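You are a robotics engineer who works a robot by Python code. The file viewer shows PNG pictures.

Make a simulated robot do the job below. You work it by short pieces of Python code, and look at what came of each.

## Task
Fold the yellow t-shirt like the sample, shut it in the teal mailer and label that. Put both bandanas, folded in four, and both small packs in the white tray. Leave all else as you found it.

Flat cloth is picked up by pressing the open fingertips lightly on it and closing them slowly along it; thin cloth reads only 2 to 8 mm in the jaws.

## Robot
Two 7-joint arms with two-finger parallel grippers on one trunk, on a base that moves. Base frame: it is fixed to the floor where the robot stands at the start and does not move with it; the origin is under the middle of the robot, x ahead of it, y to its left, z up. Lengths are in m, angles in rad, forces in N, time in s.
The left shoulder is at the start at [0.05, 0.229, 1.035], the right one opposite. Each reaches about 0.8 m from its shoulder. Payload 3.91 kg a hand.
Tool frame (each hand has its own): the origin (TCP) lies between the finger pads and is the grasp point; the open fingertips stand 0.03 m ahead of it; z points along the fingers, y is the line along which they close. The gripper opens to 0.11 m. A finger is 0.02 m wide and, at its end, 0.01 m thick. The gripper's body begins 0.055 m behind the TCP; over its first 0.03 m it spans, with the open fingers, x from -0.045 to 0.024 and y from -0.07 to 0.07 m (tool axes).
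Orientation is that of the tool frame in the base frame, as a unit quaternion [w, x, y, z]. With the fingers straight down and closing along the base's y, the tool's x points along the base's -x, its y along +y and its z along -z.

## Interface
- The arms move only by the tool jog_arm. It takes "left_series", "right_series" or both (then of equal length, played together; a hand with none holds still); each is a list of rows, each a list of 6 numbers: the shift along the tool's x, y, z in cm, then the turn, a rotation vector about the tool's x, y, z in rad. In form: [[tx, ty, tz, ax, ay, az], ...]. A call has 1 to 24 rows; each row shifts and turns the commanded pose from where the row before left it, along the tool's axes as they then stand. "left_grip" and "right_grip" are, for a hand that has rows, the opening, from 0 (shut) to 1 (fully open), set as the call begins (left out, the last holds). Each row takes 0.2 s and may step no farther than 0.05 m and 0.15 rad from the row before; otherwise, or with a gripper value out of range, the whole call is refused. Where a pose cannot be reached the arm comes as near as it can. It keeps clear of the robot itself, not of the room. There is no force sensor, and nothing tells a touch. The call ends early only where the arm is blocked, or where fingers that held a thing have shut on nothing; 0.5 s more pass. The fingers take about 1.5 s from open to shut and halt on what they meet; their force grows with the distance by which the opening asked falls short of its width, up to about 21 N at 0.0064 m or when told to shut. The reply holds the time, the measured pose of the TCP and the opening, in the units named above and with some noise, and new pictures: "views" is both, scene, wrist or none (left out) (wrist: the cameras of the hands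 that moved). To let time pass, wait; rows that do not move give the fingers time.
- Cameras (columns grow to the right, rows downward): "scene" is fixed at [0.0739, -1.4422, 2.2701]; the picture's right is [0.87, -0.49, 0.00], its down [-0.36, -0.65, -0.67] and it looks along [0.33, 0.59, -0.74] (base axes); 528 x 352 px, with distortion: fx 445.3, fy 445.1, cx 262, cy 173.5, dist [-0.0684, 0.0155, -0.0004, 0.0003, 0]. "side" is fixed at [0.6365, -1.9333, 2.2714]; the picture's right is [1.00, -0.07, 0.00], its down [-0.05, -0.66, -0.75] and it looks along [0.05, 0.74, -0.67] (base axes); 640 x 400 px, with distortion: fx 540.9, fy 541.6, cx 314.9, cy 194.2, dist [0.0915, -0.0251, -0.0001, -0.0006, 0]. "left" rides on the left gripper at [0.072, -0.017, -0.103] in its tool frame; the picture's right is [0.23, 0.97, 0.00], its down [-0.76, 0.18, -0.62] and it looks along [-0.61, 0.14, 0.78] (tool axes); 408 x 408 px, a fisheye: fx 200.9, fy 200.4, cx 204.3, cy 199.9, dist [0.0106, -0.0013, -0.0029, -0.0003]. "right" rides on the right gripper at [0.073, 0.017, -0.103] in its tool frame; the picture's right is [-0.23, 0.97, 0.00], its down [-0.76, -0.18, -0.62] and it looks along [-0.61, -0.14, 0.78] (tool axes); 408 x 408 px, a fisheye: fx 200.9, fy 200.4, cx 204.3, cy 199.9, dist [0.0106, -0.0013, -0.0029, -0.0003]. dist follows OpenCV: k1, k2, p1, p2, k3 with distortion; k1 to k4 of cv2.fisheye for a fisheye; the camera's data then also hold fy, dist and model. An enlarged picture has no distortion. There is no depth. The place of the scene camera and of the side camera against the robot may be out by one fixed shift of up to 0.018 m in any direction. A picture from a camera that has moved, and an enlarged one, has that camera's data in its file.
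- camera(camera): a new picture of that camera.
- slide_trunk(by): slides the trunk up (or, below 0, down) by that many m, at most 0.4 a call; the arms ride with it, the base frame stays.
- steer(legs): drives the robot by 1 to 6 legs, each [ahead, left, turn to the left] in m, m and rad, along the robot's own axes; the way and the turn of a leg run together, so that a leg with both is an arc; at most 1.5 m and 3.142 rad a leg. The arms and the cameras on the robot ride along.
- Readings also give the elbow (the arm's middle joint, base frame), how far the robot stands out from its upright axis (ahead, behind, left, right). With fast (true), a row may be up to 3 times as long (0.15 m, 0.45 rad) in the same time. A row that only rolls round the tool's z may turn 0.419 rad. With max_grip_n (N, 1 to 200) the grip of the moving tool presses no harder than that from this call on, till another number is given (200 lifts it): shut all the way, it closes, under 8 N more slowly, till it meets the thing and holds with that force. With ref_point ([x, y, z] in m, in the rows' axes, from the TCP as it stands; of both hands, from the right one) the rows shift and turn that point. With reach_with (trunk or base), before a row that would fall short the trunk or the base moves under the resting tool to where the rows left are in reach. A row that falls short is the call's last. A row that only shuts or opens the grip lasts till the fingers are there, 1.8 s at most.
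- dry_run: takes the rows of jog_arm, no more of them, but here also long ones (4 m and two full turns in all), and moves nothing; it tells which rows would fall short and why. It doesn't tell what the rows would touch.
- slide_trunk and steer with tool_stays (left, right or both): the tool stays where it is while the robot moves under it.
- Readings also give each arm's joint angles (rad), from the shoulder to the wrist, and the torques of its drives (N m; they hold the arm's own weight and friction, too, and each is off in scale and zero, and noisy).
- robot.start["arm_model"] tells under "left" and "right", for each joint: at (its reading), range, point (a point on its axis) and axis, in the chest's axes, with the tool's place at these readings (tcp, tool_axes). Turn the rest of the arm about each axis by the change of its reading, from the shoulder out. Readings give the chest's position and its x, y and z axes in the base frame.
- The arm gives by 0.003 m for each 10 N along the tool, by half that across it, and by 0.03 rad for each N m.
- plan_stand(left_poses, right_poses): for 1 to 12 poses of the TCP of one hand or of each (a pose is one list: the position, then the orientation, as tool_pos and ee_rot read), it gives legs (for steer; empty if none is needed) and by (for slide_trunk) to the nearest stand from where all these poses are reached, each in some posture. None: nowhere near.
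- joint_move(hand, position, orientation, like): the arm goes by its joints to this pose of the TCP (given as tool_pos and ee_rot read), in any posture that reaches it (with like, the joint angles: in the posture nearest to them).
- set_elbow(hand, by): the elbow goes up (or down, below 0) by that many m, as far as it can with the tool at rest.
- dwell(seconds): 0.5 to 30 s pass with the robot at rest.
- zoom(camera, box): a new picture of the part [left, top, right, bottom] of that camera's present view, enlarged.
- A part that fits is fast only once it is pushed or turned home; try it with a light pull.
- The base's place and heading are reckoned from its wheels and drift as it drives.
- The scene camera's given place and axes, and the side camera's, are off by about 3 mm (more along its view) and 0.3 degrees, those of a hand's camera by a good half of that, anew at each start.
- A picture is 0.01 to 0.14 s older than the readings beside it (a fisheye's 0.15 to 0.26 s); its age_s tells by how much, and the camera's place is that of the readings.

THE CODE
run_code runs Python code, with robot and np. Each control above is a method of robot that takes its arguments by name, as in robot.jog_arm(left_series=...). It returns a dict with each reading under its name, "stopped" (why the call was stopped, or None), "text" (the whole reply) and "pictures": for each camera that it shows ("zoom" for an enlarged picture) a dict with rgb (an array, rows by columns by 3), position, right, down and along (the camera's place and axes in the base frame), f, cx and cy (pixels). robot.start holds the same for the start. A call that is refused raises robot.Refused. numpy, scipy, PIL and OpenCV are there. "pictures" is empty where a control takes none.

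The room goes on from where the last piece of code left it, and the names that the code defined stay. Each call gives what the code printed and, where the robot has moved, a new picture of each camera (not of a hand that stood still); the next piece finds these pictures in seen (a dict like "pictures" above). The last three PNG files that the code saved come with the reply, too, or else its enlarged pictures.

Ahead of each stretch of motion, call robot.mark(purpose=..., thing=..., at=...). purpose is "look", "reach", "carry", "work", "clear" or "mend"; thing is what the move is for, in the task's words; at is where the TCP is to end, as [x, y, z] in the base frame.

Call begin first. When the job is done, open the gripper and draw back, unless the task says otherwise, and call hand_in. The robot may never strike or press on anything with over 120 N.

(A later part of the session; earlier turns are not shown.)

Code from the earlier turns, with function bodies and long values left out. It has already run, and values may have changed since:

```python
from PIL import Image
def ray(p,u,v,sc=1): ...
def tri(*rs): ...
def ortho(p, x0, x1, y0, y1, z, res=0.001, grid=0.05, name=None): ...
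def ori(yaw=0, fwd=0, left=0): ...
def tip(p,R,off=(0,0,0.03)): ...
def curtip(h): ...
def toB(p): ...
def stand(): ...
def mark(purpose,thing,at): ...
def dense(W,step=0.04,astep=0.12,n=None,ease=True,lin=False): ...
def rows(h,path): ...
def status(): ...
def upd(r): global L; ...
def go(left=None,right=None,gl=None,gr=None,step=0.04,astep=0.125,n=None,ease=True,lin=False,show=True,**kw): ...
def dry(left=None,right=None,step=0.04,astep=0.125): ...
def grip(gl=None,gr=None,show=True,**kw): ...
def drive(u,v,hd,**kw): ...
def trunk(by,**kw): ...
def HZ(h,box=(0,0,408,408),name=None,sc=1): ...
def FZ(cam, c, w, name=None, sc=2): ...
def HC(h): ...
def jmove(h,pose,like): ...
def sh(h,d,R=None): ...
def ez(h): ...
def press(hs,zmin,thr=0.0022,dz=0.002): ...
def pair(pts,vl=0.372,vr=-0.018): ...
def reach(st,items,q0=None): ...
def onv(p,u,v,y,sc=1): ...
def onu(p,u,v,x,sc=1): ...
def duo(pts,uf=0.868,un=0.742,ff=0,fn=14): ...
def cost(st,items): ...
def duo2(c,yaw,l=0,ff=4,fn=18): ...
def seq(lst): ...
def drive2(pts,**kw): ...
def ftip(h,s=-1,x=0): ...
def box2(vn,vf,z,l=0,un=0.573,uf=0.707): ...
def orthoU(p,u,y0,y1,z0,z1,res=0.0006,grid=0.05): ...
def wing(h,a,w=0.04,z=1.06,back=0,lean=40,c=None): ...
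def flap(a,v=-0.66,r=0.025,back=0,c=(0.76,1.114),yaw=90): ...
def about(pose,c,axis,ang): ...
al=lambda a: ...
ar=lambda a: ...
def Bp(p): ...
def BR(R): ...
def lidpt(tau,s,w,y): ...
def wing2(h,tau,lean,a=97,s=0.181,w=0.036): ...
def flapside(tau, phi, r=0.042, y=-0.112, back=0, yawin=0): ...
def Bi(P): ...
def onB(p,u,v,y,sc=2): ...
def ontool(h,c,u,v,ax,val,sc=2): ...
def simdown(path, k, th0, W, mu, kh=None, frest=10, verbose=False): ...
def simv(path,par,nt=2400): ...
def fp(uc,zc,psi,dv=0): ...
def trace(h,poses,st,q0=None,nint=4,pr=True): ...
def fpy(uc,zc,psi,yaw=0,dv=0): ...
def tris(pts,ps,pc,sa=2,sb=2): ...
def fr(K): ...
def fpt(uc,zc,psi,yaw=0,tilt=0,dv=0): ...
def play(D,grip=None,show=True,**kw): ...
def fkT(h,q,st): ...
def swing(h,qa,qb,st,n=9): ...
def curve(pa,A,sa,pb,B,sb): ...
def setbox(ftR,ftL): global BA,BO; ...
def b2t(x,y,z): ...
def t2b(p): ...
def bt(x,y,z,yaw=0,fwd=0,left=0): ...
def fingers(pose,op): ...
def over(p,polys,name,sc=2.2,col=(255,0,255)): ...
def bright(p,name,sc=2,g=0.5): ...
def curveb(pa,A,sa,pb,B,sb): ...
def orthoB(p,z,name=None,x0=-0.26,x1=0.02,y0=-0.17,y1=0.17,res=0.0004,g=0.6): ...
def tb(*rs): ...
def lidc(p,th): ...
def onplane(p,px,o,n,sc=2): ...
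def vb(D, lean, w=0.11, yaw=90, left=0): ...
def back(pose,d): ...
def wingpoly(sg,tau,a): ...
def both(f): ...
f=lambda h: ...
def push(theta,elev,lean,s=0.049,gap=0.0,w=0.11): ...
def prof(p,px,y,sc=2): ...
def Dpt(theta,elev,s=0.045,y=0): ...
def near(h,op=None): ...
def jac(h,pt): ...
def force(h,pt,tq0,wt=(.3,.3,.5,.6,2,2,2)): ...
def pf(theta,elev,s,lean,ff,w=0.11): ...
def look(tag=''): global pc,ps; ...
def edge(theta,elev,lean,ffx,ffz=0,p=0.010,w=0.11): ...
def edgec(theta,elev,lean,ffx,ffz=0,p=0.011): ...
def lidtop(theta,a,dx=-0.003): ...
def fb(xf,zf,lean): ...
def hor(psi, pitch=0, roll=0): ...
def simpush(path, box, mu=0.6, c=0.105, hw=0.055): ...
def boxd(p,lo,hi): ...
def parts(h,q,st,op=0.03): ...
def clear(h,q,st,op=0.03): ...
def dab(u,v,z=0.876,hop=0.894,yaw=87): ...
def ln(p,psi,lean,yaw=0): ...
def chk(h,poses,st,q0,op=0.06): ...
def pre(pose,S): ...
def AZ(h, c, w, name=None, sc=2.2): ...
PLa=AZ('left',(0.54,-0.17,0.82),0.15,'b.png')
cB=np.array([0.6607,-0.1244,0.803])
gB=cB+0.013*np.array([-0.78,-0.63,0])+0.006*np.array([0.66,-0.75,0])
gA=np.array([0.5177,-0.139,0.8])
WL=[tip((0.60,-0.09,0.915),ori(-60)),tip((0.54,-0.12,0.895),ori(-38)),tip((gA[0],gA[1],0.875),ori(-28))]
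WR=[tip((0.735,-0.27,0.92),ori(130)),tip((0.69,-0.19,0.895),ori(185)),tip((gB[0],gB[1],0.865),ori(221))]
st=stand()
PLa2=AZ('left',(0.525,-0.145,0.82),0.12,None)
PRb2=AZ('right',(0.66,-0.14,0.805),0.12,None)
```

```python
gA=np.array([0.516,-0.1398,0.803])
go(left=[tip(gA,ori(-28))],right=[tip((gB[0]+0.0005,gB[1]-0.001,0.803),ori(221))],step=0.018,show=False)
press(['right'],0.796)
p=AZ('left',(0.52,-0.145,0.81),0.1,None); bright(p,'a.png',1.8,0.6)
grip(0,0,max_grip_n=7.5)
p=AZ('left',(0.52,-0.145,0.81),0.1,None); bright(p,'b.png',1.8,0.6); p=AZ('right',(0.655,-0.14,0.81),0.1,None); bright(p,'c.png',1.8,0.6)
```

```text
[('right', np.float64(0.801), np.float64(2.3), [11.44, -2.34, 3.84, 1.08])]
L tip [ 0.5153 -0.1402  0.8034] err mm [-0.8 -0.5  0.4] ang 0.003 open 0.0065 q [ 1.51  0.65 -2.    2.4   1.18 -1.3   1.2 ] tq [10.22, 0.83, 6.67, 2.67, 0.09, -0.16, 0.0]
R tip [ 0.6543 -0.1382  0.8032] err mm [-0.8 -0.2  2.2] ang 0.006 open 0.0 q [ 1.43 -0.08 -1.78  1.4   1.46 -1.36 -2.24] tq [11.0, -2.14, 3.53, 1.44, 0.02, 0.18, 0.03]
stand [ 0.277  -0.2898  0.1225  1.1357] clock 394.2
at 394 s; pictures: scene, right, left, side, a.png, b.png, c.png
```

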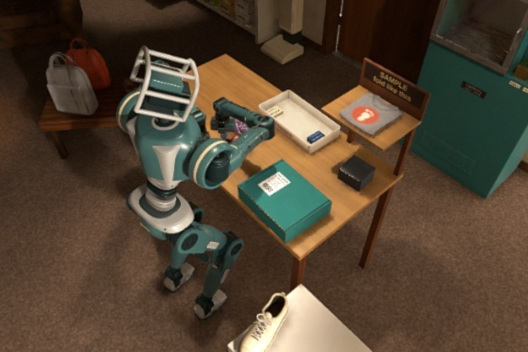

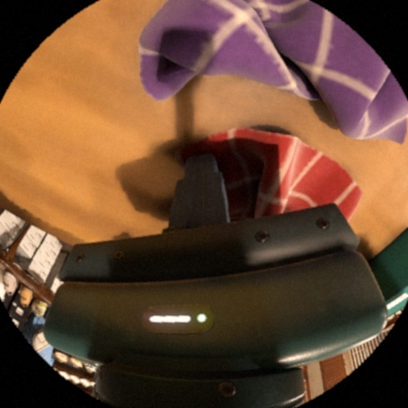

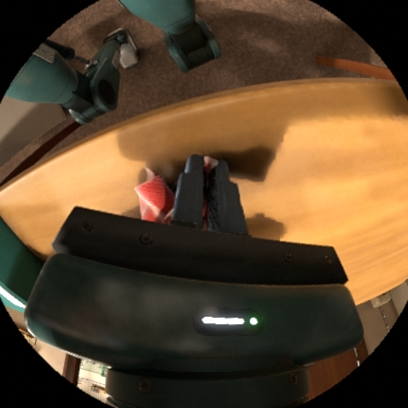

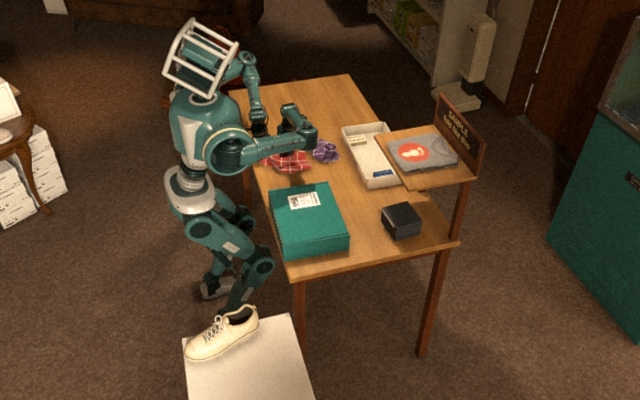

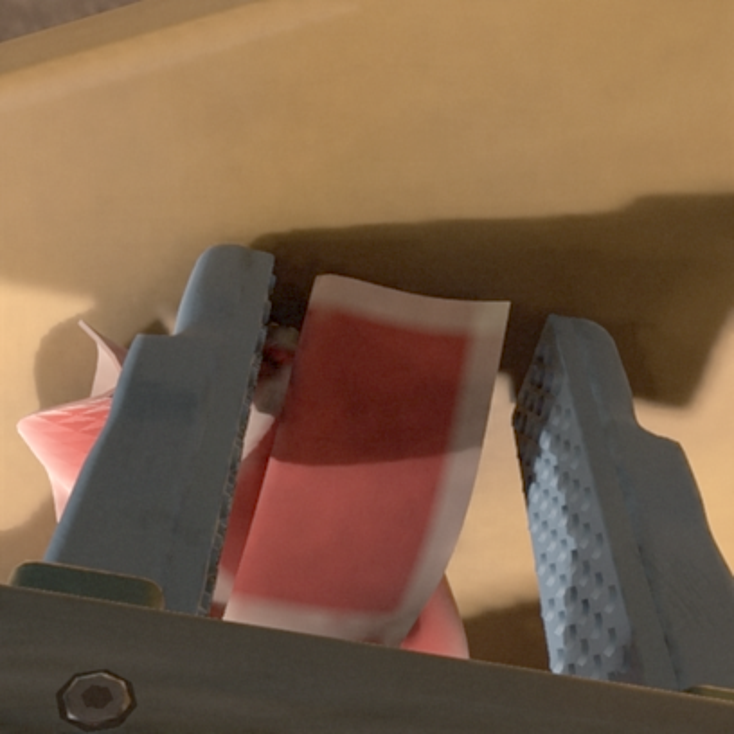

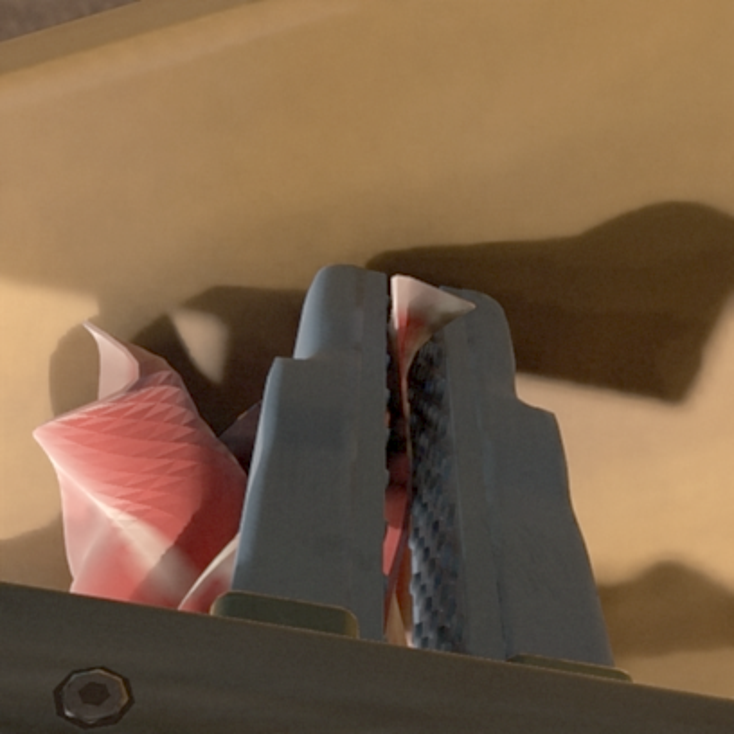

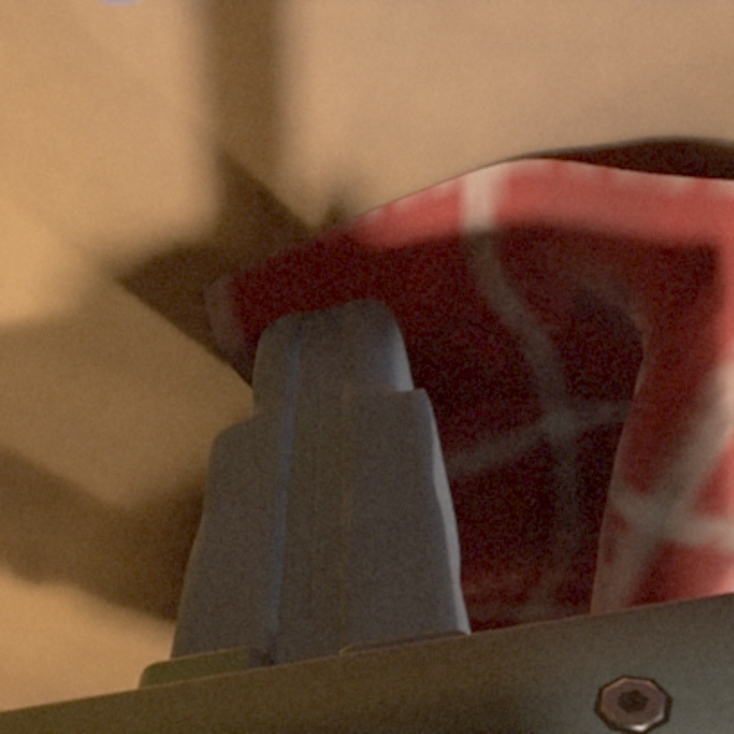

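```python
mark('mend','red bandana',(0.662,-0.147,0.83))
go(right=[sh('right',(0,0,0.008))],show=False)
nB=np.array([0.66,-0.75,0]); c=curtip('right')+0.011*nB
go(right=[tip((c[0],c[1],0.811),ori(221))],gr=0.032,n=4,max_grip_n=200,show=False)
p=AZ('right',(0.655,-0.14,0.805),0.11,None); q_=dict(p); q_['rgb']=(255*(p['rgb']/255.)**0.55).astype(np.uint8)
over(q_,fingers(tip((c[0],c[1],0.803),ori(221)),0.032),'a.png'); status()
```

```text
L tip [ 0.5155 -0.1402  0.8034] err mm [-0.6 -0.4  0.4] ang 0.003 open 0.0065 q [ 1.51  0.65 -2.    2.4   1.18 -1.3   1.2 ] tq [9.94, 0.43, 7.07, 2.89, -0.01, -0.16, 0.02]
R tip [ 0.6614 -0.1466  0.8116] err mm [-1.  -0.3  0.6] ang 0.005 open 0.0319 q [ 1.44 -0.04 -1.76  1.42  1.47 -1.37 -2.25] tq [13.14, -1.54, 4.97, 1.36, 0.05, -0.05, -0.01]
stand [ 0.277  -0.2898  0.1225  1.1357] clock 396.0
at 396 s; pictures: scene, right, side, a.png
```

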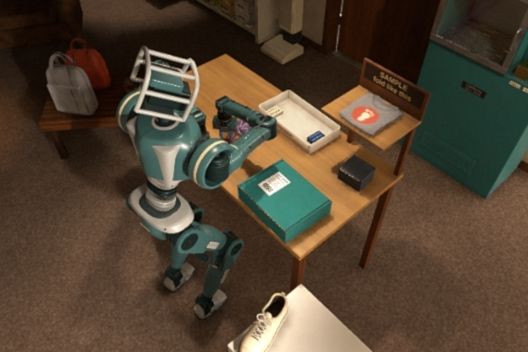

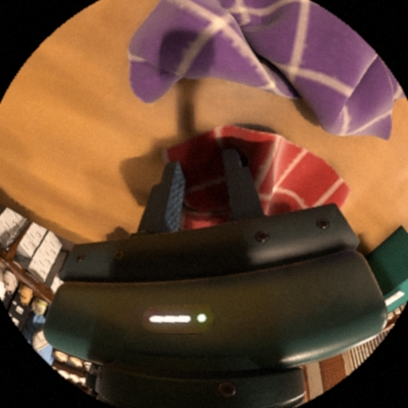

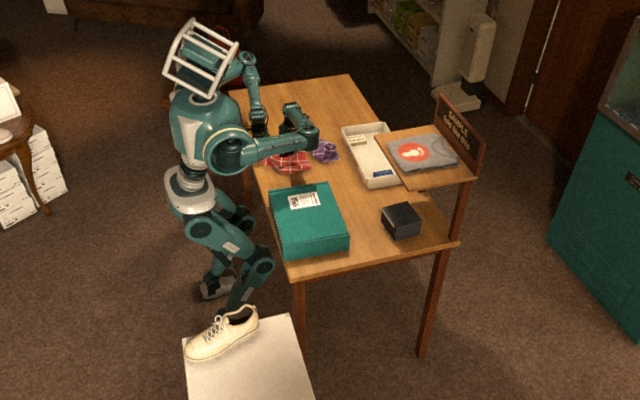

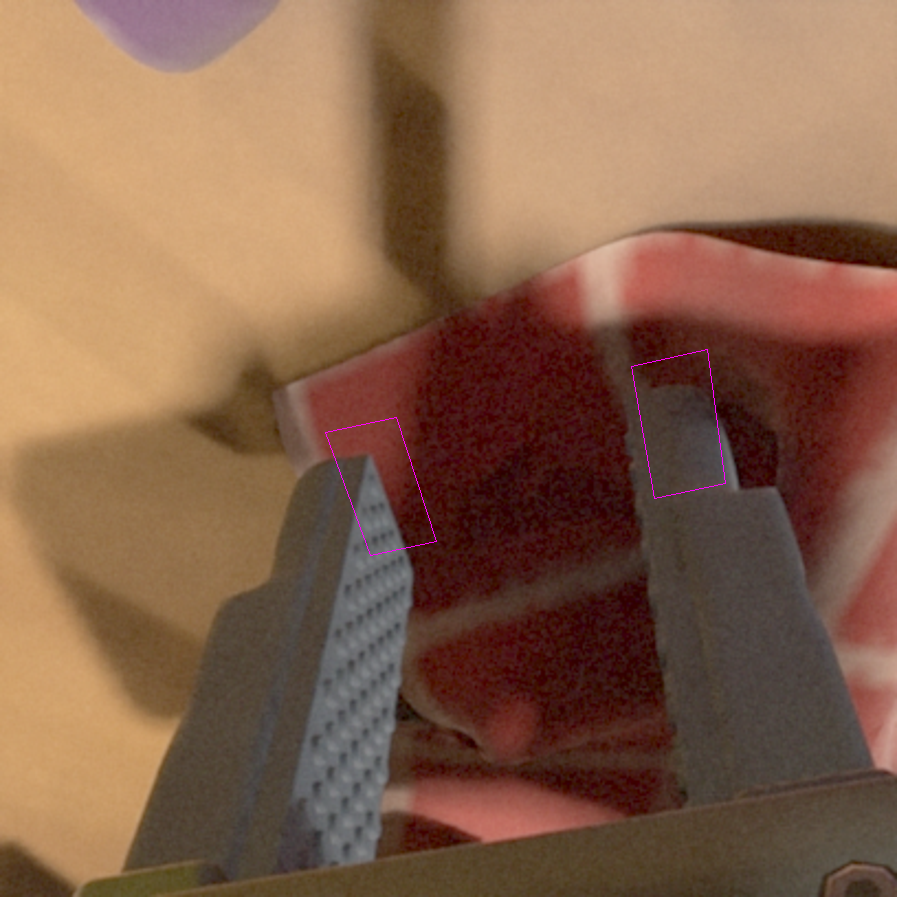

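```python
c=c-0.006*nB
go(right=[tip((c[0],c[1],0.802),ori(221))],step=0.006,show=False)
press(['right'],0.796,thr=0.0026)
grip(gr=0,max_grip_n=7.5)
p=AZ('right',(0.655,-0.14,0.81),0.1,None); bright(p,'a.png',1.8,0.6)
```

```text
[('right', np.float64(0.8), np.float64(3.1), [11.14, -2.32, 3.56, 1.09])]
L tip [ 0.5153 -0.1402  0.8035] err mm [-0.8 -0.5  0.5] ang 0.003 open 0.0065 q [ 1.51  0.65 -2.    2.4   1.18 -1.3   1.2 ] tq [10.14, 0.76, 7.09, 2.74, 0.04, -0.14, 0.09]
R tip [ 0.6576 -0.1417  0.8033] err mm [-0.9  0.1  3.3] ang 0.007 open 0.0022 q [ 1.43 -0.06 -1.77  1.41  1.45 -1.36 -2.24] tq [11.21, -2.3, 3.68, 1.02, -0.06, 0.11, 0.01]
stand [ 0.277  -0.2898  0.1225  1.1357] clock 399.3
at 399 s; pictures: scene, right, side, a.png
```

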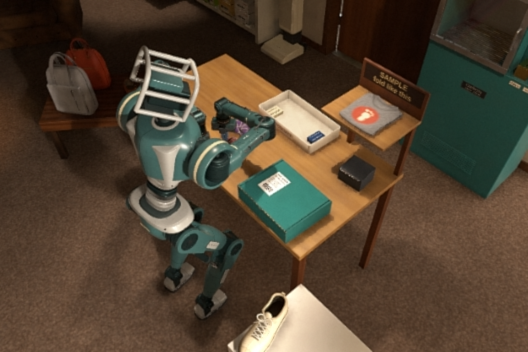

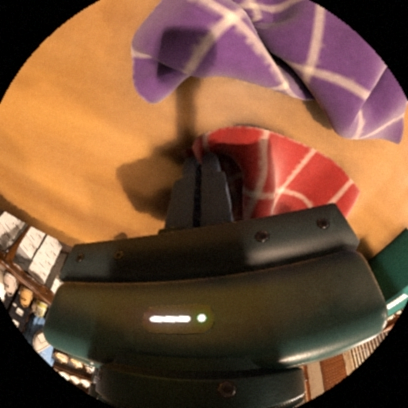

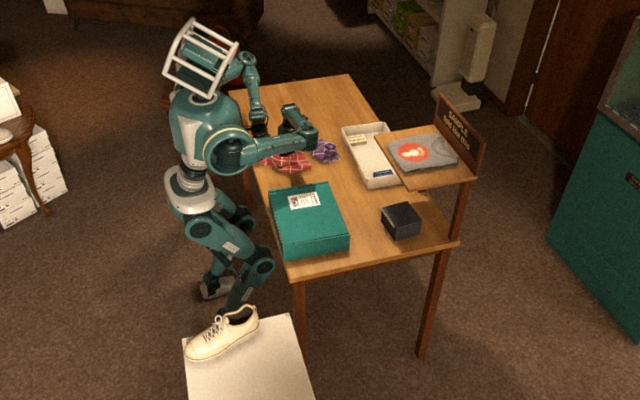

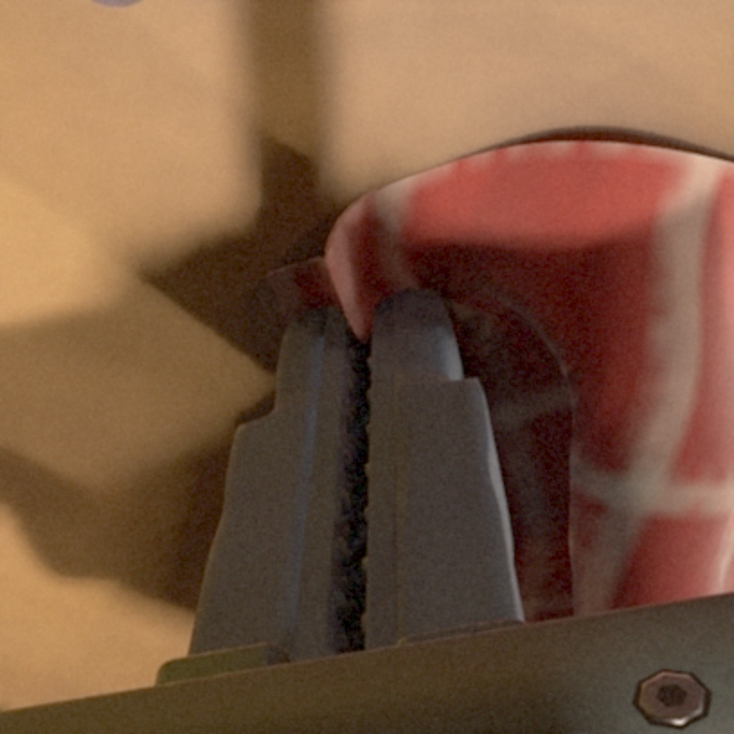

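```python
WL=[tip((0.53,-0.115,0.845),ori(-36,3)),tip((0.575,-0.07,0.95),ori(-62,15)),tip((0.625,-0.055,1.06),ori(-82,32)),tip((0.655,-0.055,1.15),ori(-90,45))]
WR=[tip((0.667,-0.165,0.845),ori(200,3)),tip((0.665,-0.235,0.95),ori(142,15)),tip((0.655,-0.275,1.06),ori(103,32)),tip((0.655,-0.29,1.15),ori(90,45))]
st=stand(); trace('left',WL,st); trace('right',WR,st)
r=dry(left=WL,right=WR)
if 'short' not in r['text']:
    mark('work','red bandana',WR[-1][0])
    go(left=WL,right=WR,step=0.035)
    pS=FZ('side',(0.66,-0.17,1.0),0.6,'a.png'); p=HZ('left',(0,0,300,300),'b.png',2); p=HZ('right',(108,0,408,300),'c.png',2)
```

```text
[ 0.53  -0.115  0.845] [ 1.64  0.78 -1.97  2.47  1.27 -1.32  0.98] 0.0000 elb [0.51 0.17 1.14]
    [ 0.575 -0.07   0.95 ] [ 1.73  1.01 -1.61  2.47  1.49 -1.52  0.26] 0.0121 elb [0.45 0.22 1.16]
    [ 0.625 -0.055  1.06 ] [ 1.82  1.08 -1.31  2.47  1.48 -1.61 -0.17] 0.0006 elb [0.42 0.23 1.18]
    [ 0.655 -0.055  1.15 ] [ 1.95  1.04 -1.22  2.38  1.46 -1.63 -0.36] 0.0000 elb [0.42 0.22 1.21]
    [ 0.667 -0.165  0.845] [ 1.5   0.03 -1.72  1.55  1.45 -1.42 -1.83] 0.0000 elb [ 0.66 -0.46  1.11]
    [ 0.665 -0.235  0.95 ] [ 1.68  0.25 -1.59  1.95  1.42 -1.6  -0.66] 0.0000 elb [ 0.66 -0.53  1.17]
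    [ 0.655 -0.275  1.06 ] [ 1.89  0.32 -1.43  2.17  1.44 -1.81  0.13] 0.0000 elb [ 0.65 -0.56  1.23]
    [ 0.655 -0.29   1.15 ] [ 2.07  0.34 -1.32  2.19  1.46 -1.93  0.33] 0.0000 elb [ 0.62 -0.56  1.28]
rows 21 left hand would fall short: row 8, 13 (row 8: joint 4 at its end (1 is at the shoulder); short by 0.013 m and 0.07 rad; another posture of the arm reaches the last pose; with reach_with the robot looks for a place from which the rows are in reach)
at 399 s; pictures: scene, side
```

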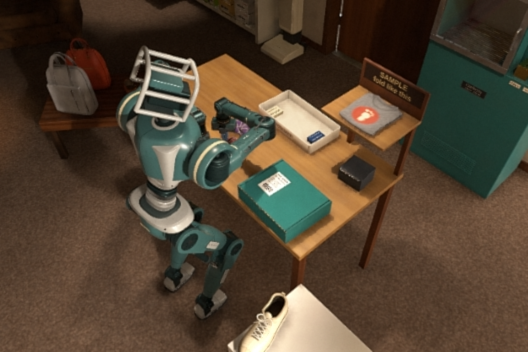

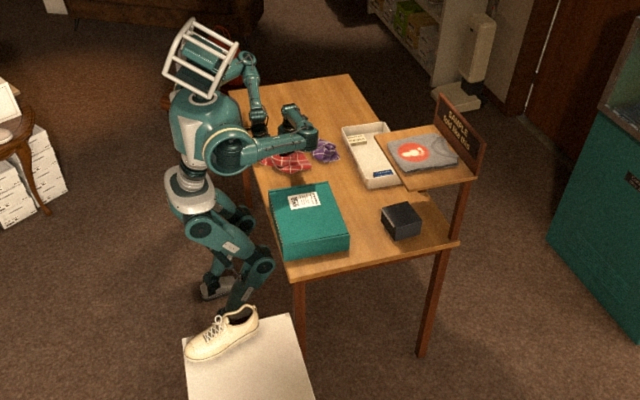

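```python
mark('work','red bandana',(0.69,-0.29,1.19))
trunk(0.07)
WL=[tip((0.545,-0.11,0.905),ori(-40,2)),tip((0.60,-0.07,1.0),ori(-64,11)),tip((0.655,-0.055,1.10),ori(-83,27)),tip((0.69,-0.055,1.17),ori(-90,42))]
WR=[tip((0.67,-0.175,0.905),ori(195,2)),tip((0.675,-0.24,1.0),ori(140,11)),tip((0.68,-0.275,1.10),ori(102,27)),tip((0.69,-0.29,1.17),ori(90,42))]
r=dry(left=WL,right=WR)
if 'short' not in r['text']:
    go(left=WL,right=WR,step=0.035)
    pS=FZ('side',(0.68,-0.17,1.0),0.6,'a.png'); p=HZ('left',(0,0,300,300),'b.png',2); p=HZ('right',(108,0,408,300),'c.png',2)
```

```text
rows 21 every row is in reach
L tip [ 0.6898 -0.0546  1.1698] err mm [-0.2  0.3 -0.2] ang 0.001 open 0.0025 q [ 2.16  1.03 -1.69  2.33  1.37 -1.37 -0.34] tq [8.53, -3.09, 7.71, -2.99, -0.54, 0.28, 0.08]
R tip [ 0.6911 -0.29    1.1712] err mm [1.3 0.  1.3] ang 0.006 open 0.0022 q [ 2.03  0.4  -1.5   2.17  1.37 -1.76  0.27] tq [10.5, -0.01, 4.06, -1.77, -0.53, -0.25, -0.02]
stand [ 0.277  -0.2898  0.1225  1.2054] clock 405.6
at 407 s; pictures: scene, right, left, side, a.png, b.png, c.png
```

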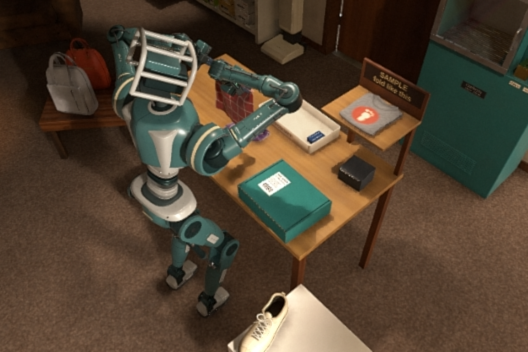

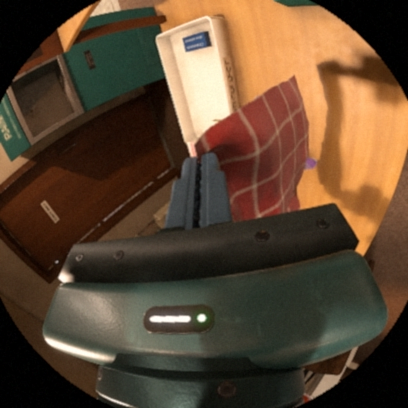

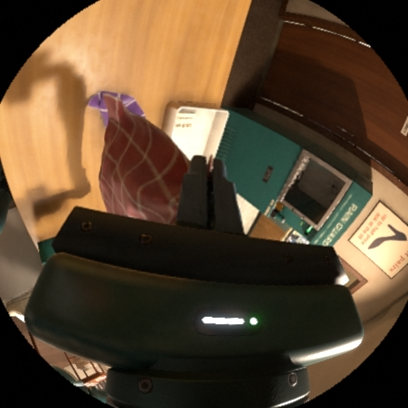

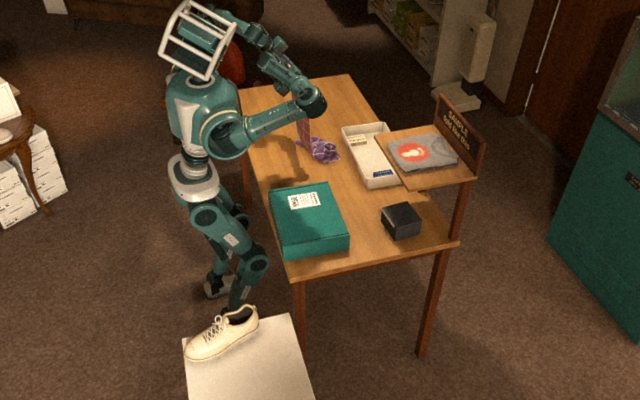

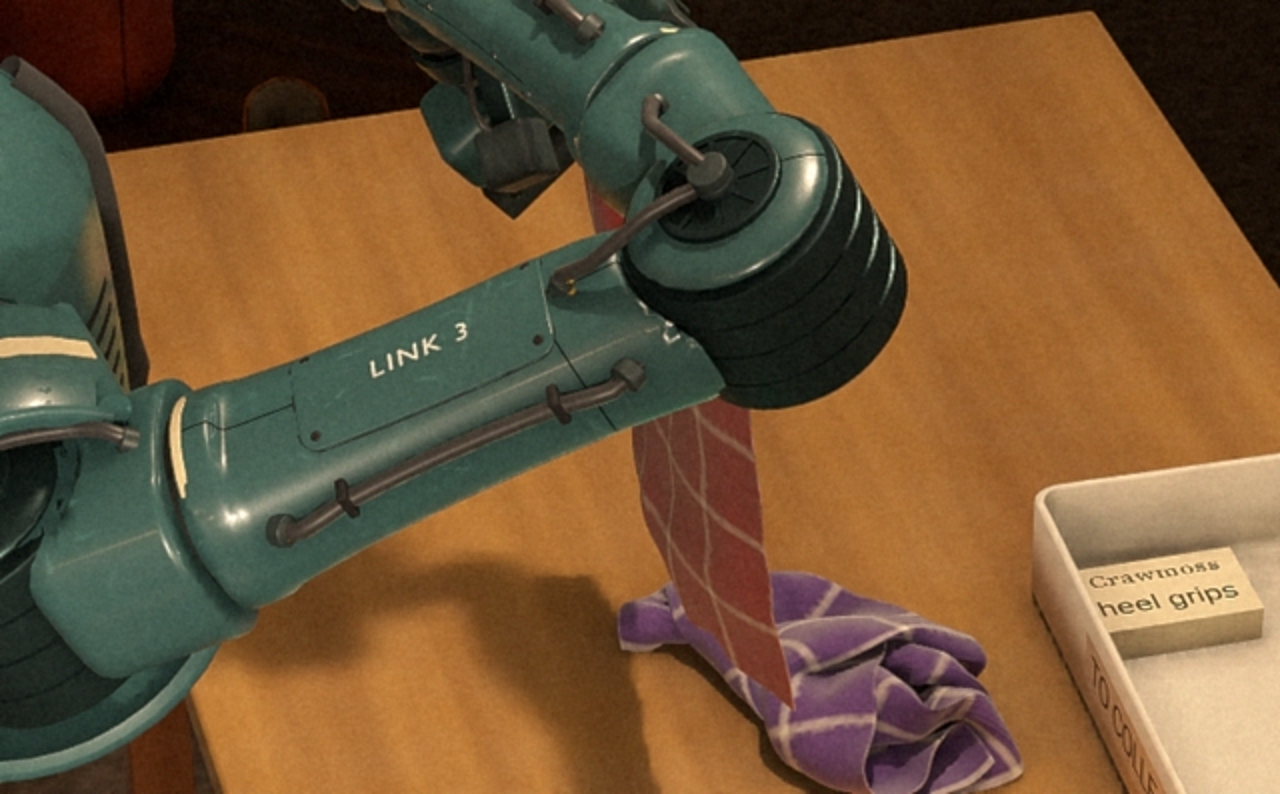

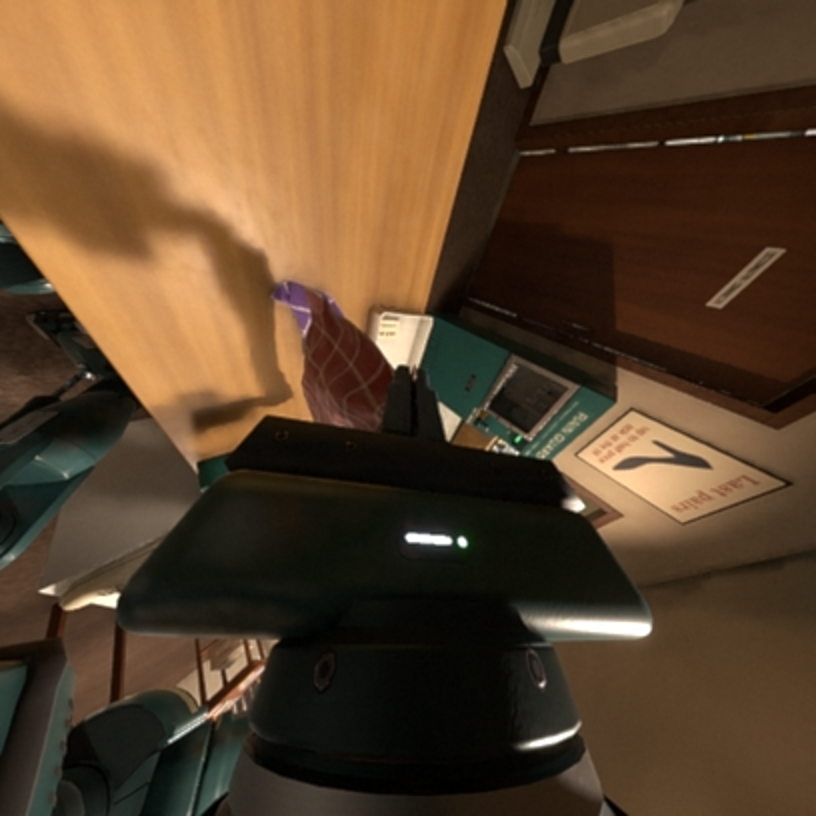

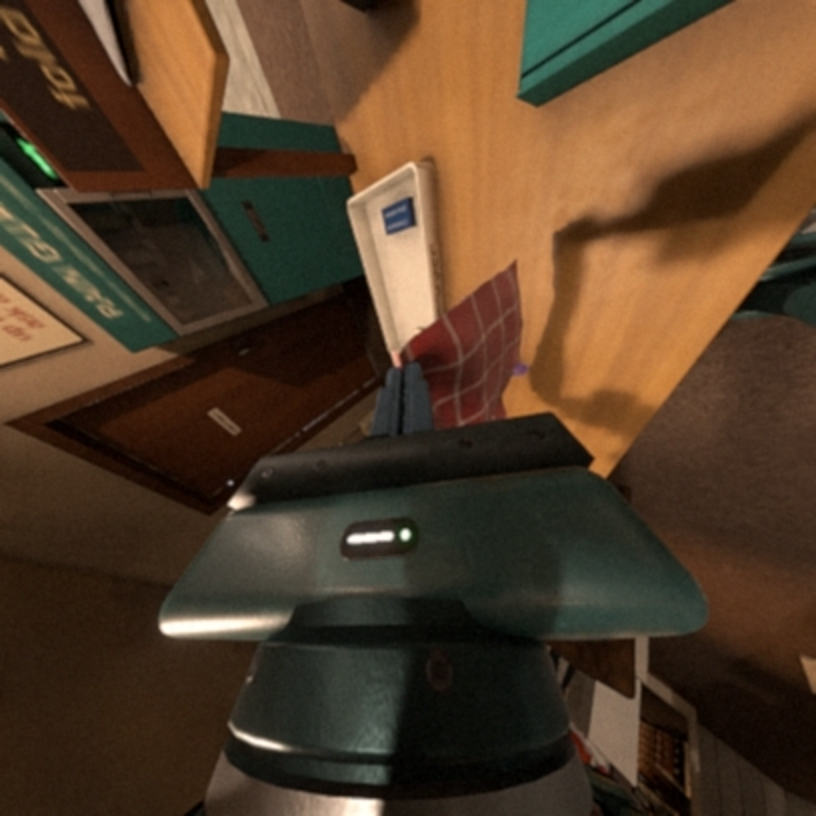

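```python
pC=FZ('scene',(0.69,-0.17,1.03),0.45,'a.png'); pR=HZ('right',(170,60,340,230),None); bright(pR,'b.png',2.2,0.6); pL=HZ('left',(80,70,240,230),None); bright(pL,'c.png',2.2,0.6)
```

```text
at 408 s; pictures: a.png, b.png, c.png
```

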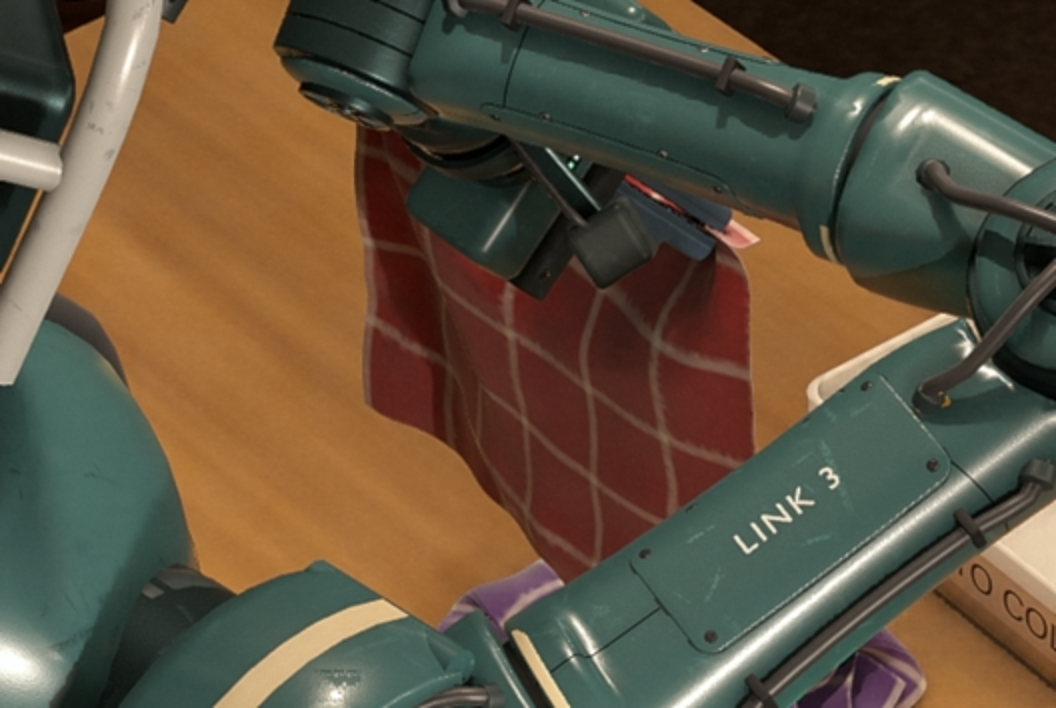

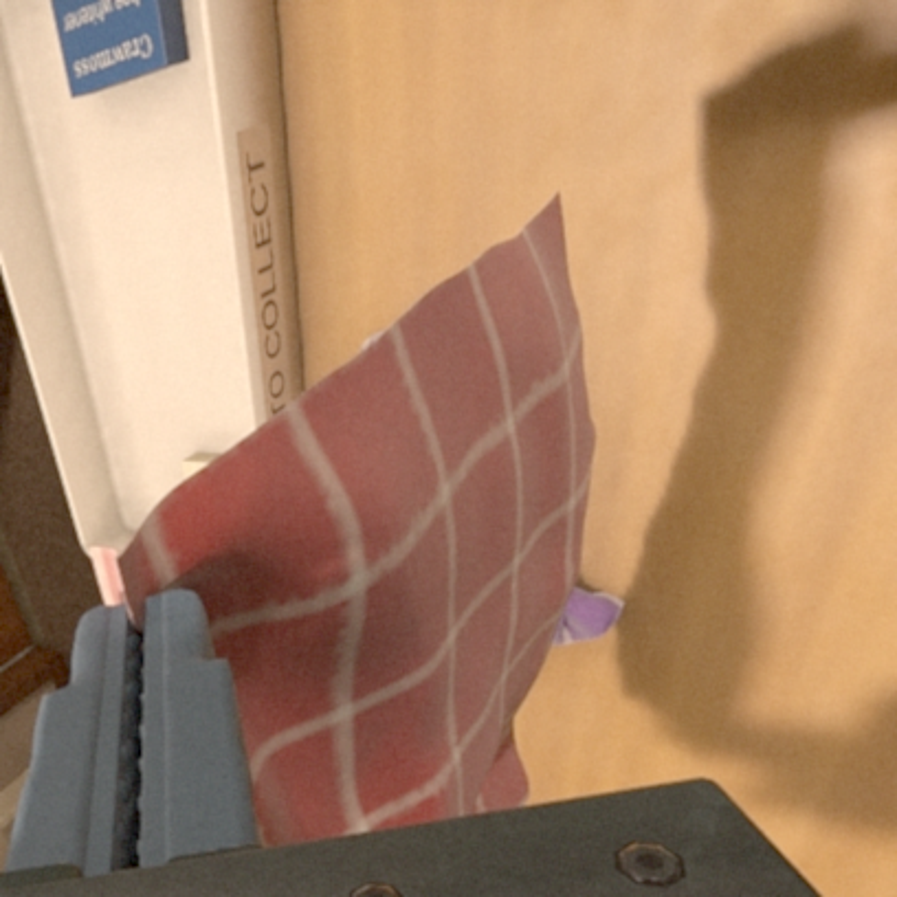

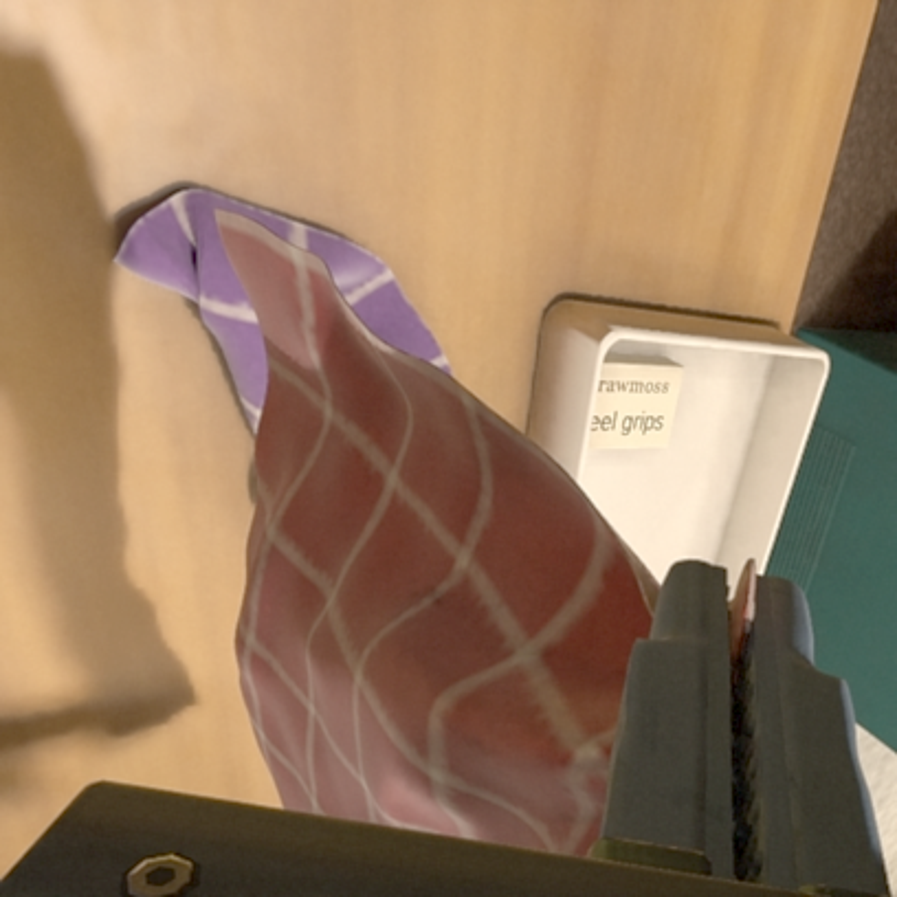

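```python
print('BR',tri(ray(pR,559,193,2.2),ray(pS,791,706,2)))
print('BL',tri(ray(pL,216,211,2.2),ray(pC,366,403,2)))
print('B',tri(ray(pR,92,548,2.2),ray(pC,760,240,2)))
```

```text
BR (array([ 0.7066, -0.3254,  0.9264]), np.float64(0.0015))
BL (array([ 0.6863, -0.0488,  0.9324]), np.float64(0.0001))
B (array([ 0.6995, -0.3112,  1.1698]), np.float64(0.0028))
at 408 s; pictures: none, as the robot has not moved
```

```python
def PP(u,z,vc,hw,lean,du=0,dz=0):
    return dict(left=tip((u+du,vc+hw,z+dz),ori(-90,lean)),right=tip((u-du,vc-hw,z-dz),ori(90,lean)))
def seq(ps_): return dict(left=[p['left'] for p in ps_],right=[p['right'] for p in ps_])
mark('carry','red bandana',(0.63,0.017,0.91))
drive(0.22,0.12,0.0)
VC,HW=0.14,0.123
W=seq([PP(0.76,1.13,0.155,HW,38),PP(0.86,1.075,VC,HW,32)])
r=dry(**W)
if 'short' not in r['text']:
    go(**W,step=0.03)
    pS=FZ('side',(0.84,0.14,0.95),0.6,'a.png')
W2=seq([PP(0.82,1.03,VC,HW,26),PP(0.73,0.95,VC,HW,14),PP(0.635,0.885,VC,HW,3)])
r=dry(**W2)
```

```text
L tip [0.6602 0.309  1.1698] err mm [0. 0. 0.] ang 0.000 open 0.0025 q [ 2.16  1.03 -1.69  2.33  1.38 -1.37 -0.34] tq [9.21, -4.18, 7.58, -2.77, -0.47, 0.14, 0.05]
R tip [0.6336 0.0755 1.1708] err mm [0. 0. 0.] ang 0.000 open 0.0022 q [ 2.03  0.4  -1.5   2.17  1.36 -1.76  0.28] tq [10.08, 0.02, 3.95, -1.4, -0.59, -0.19, 0.02]
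stand [0.2177 0.1225 0.0095 1.2055] clock 412.0
rows 8 every row is in reach
L tip [0.8599 0.262  1.0742] err mm [-0.2 -1.  -0.8] ang 0.005 open 0.0025 q [ 1.83  0.5  -1.78  1.44  1.34 -1.18 -0.56] tq [17.07, 3.11, 8.62, -2.44, -0.61, -0.25, 0.0]
R tip [0.86   0.017  1.0741] err mm [ 0.  -0.1 -0.9] ang 0.005 open 0.0022 q [ 1.73  0.45 -1.63  1.41  1.24 -1.29 -0.55] tq [14.37, 0.42, 4.62, -0.72, -0.65, -0.26, -0.01]
stand [0.2176 0.1226 0.0095 1.2051] clock 414.6
rows 9 every row is in reach
at 415 s; pictures: scene, right, left, side, a.png
```

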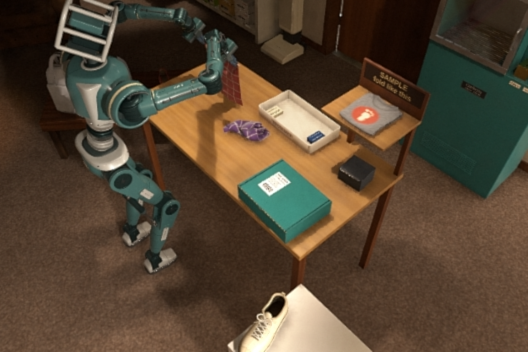

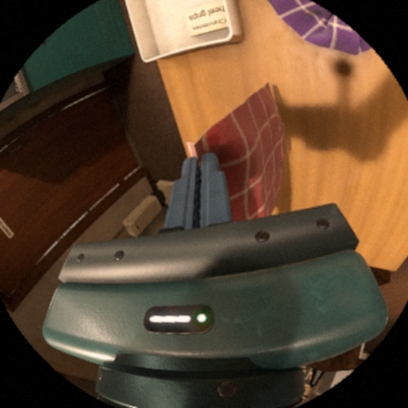

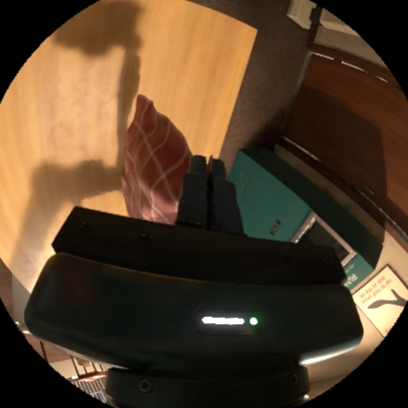

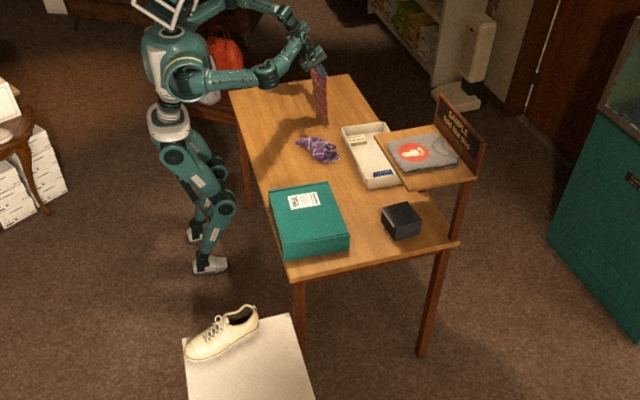

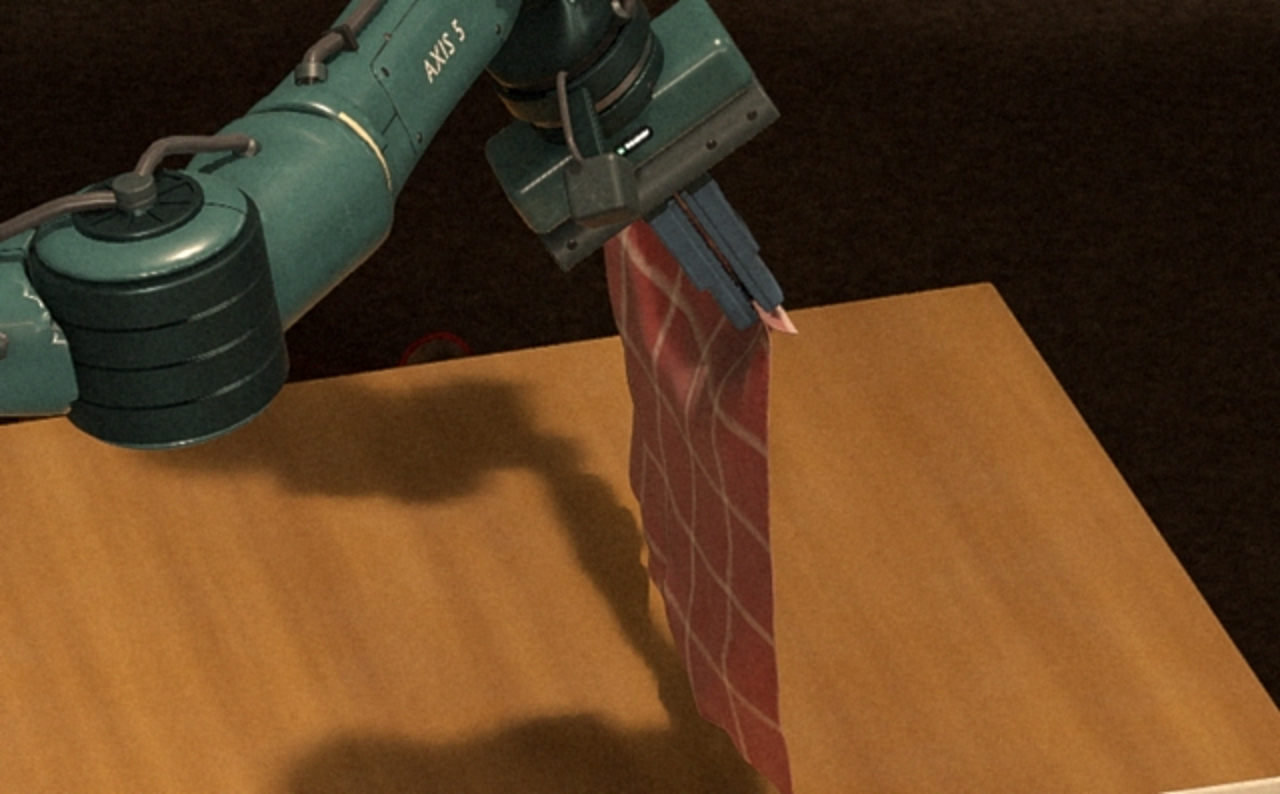

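```python
mark('work','red bandana',(0.625,0.017,0.915))
W2=seq([PP(0.81,1.04,VC,HW,26),PP(0.755,1.0,VC,HW,18),PP(0.685,0.937,VC,HW,9),PP(0.625,0.885,VC,HW,2)])
go(**W2,step=0.028)
pS=FZ('side',(0.72,0.14,0.83),0.5,None); pC=FZ('scene',(0.72,0.14,0.83),0.5,None); pL=HC('left'); pR=HC('right')
def O4(u0,u1,v0,v1,z,name,ims,res=0.0008,grid=0.05):
    a=[ortho(p,u0,u1,v0,v1,z,res=res,grid=grid) for p in ims]
    Image.fromarray(np.hstack(a) if len(a)<4 else np.vstack([np.hstack(a[:2]),np.hstack(a[2:])])).save(name)
O4(0.55,0.90,-0.06,0.34,0.803,'a.png',[pS,pC,pL,pR],res=0.0007)
```

```text
L tip [0.6249 0.2641 0.8862] err mm [-0.1  1.   1.2] ang 0.003 open 0.0025 q [ 1.61  0.66 -1.95  1.96  1.42 -1.22 -0.25] tq [13.85, 1.72, 7.85, 0.87, -0.04, -0.56, 0.02]
R tip [0.6243 0.0174 0.8854] err mm [-0.7  0.4  0.4] ang 0.004 open 0.0022 q [ 1.47  0.61 -1.78  1.93  1.36 -1.34 -0.2 ] tq [11.71, -0.53, 4.19, 1.5, -0.07, -0.41, 0.04]
stand [0.2176 0.1226 0.0095 1.2062] clock 419.3
at 419 s; pictures: scene, right, left, side, a.png
```

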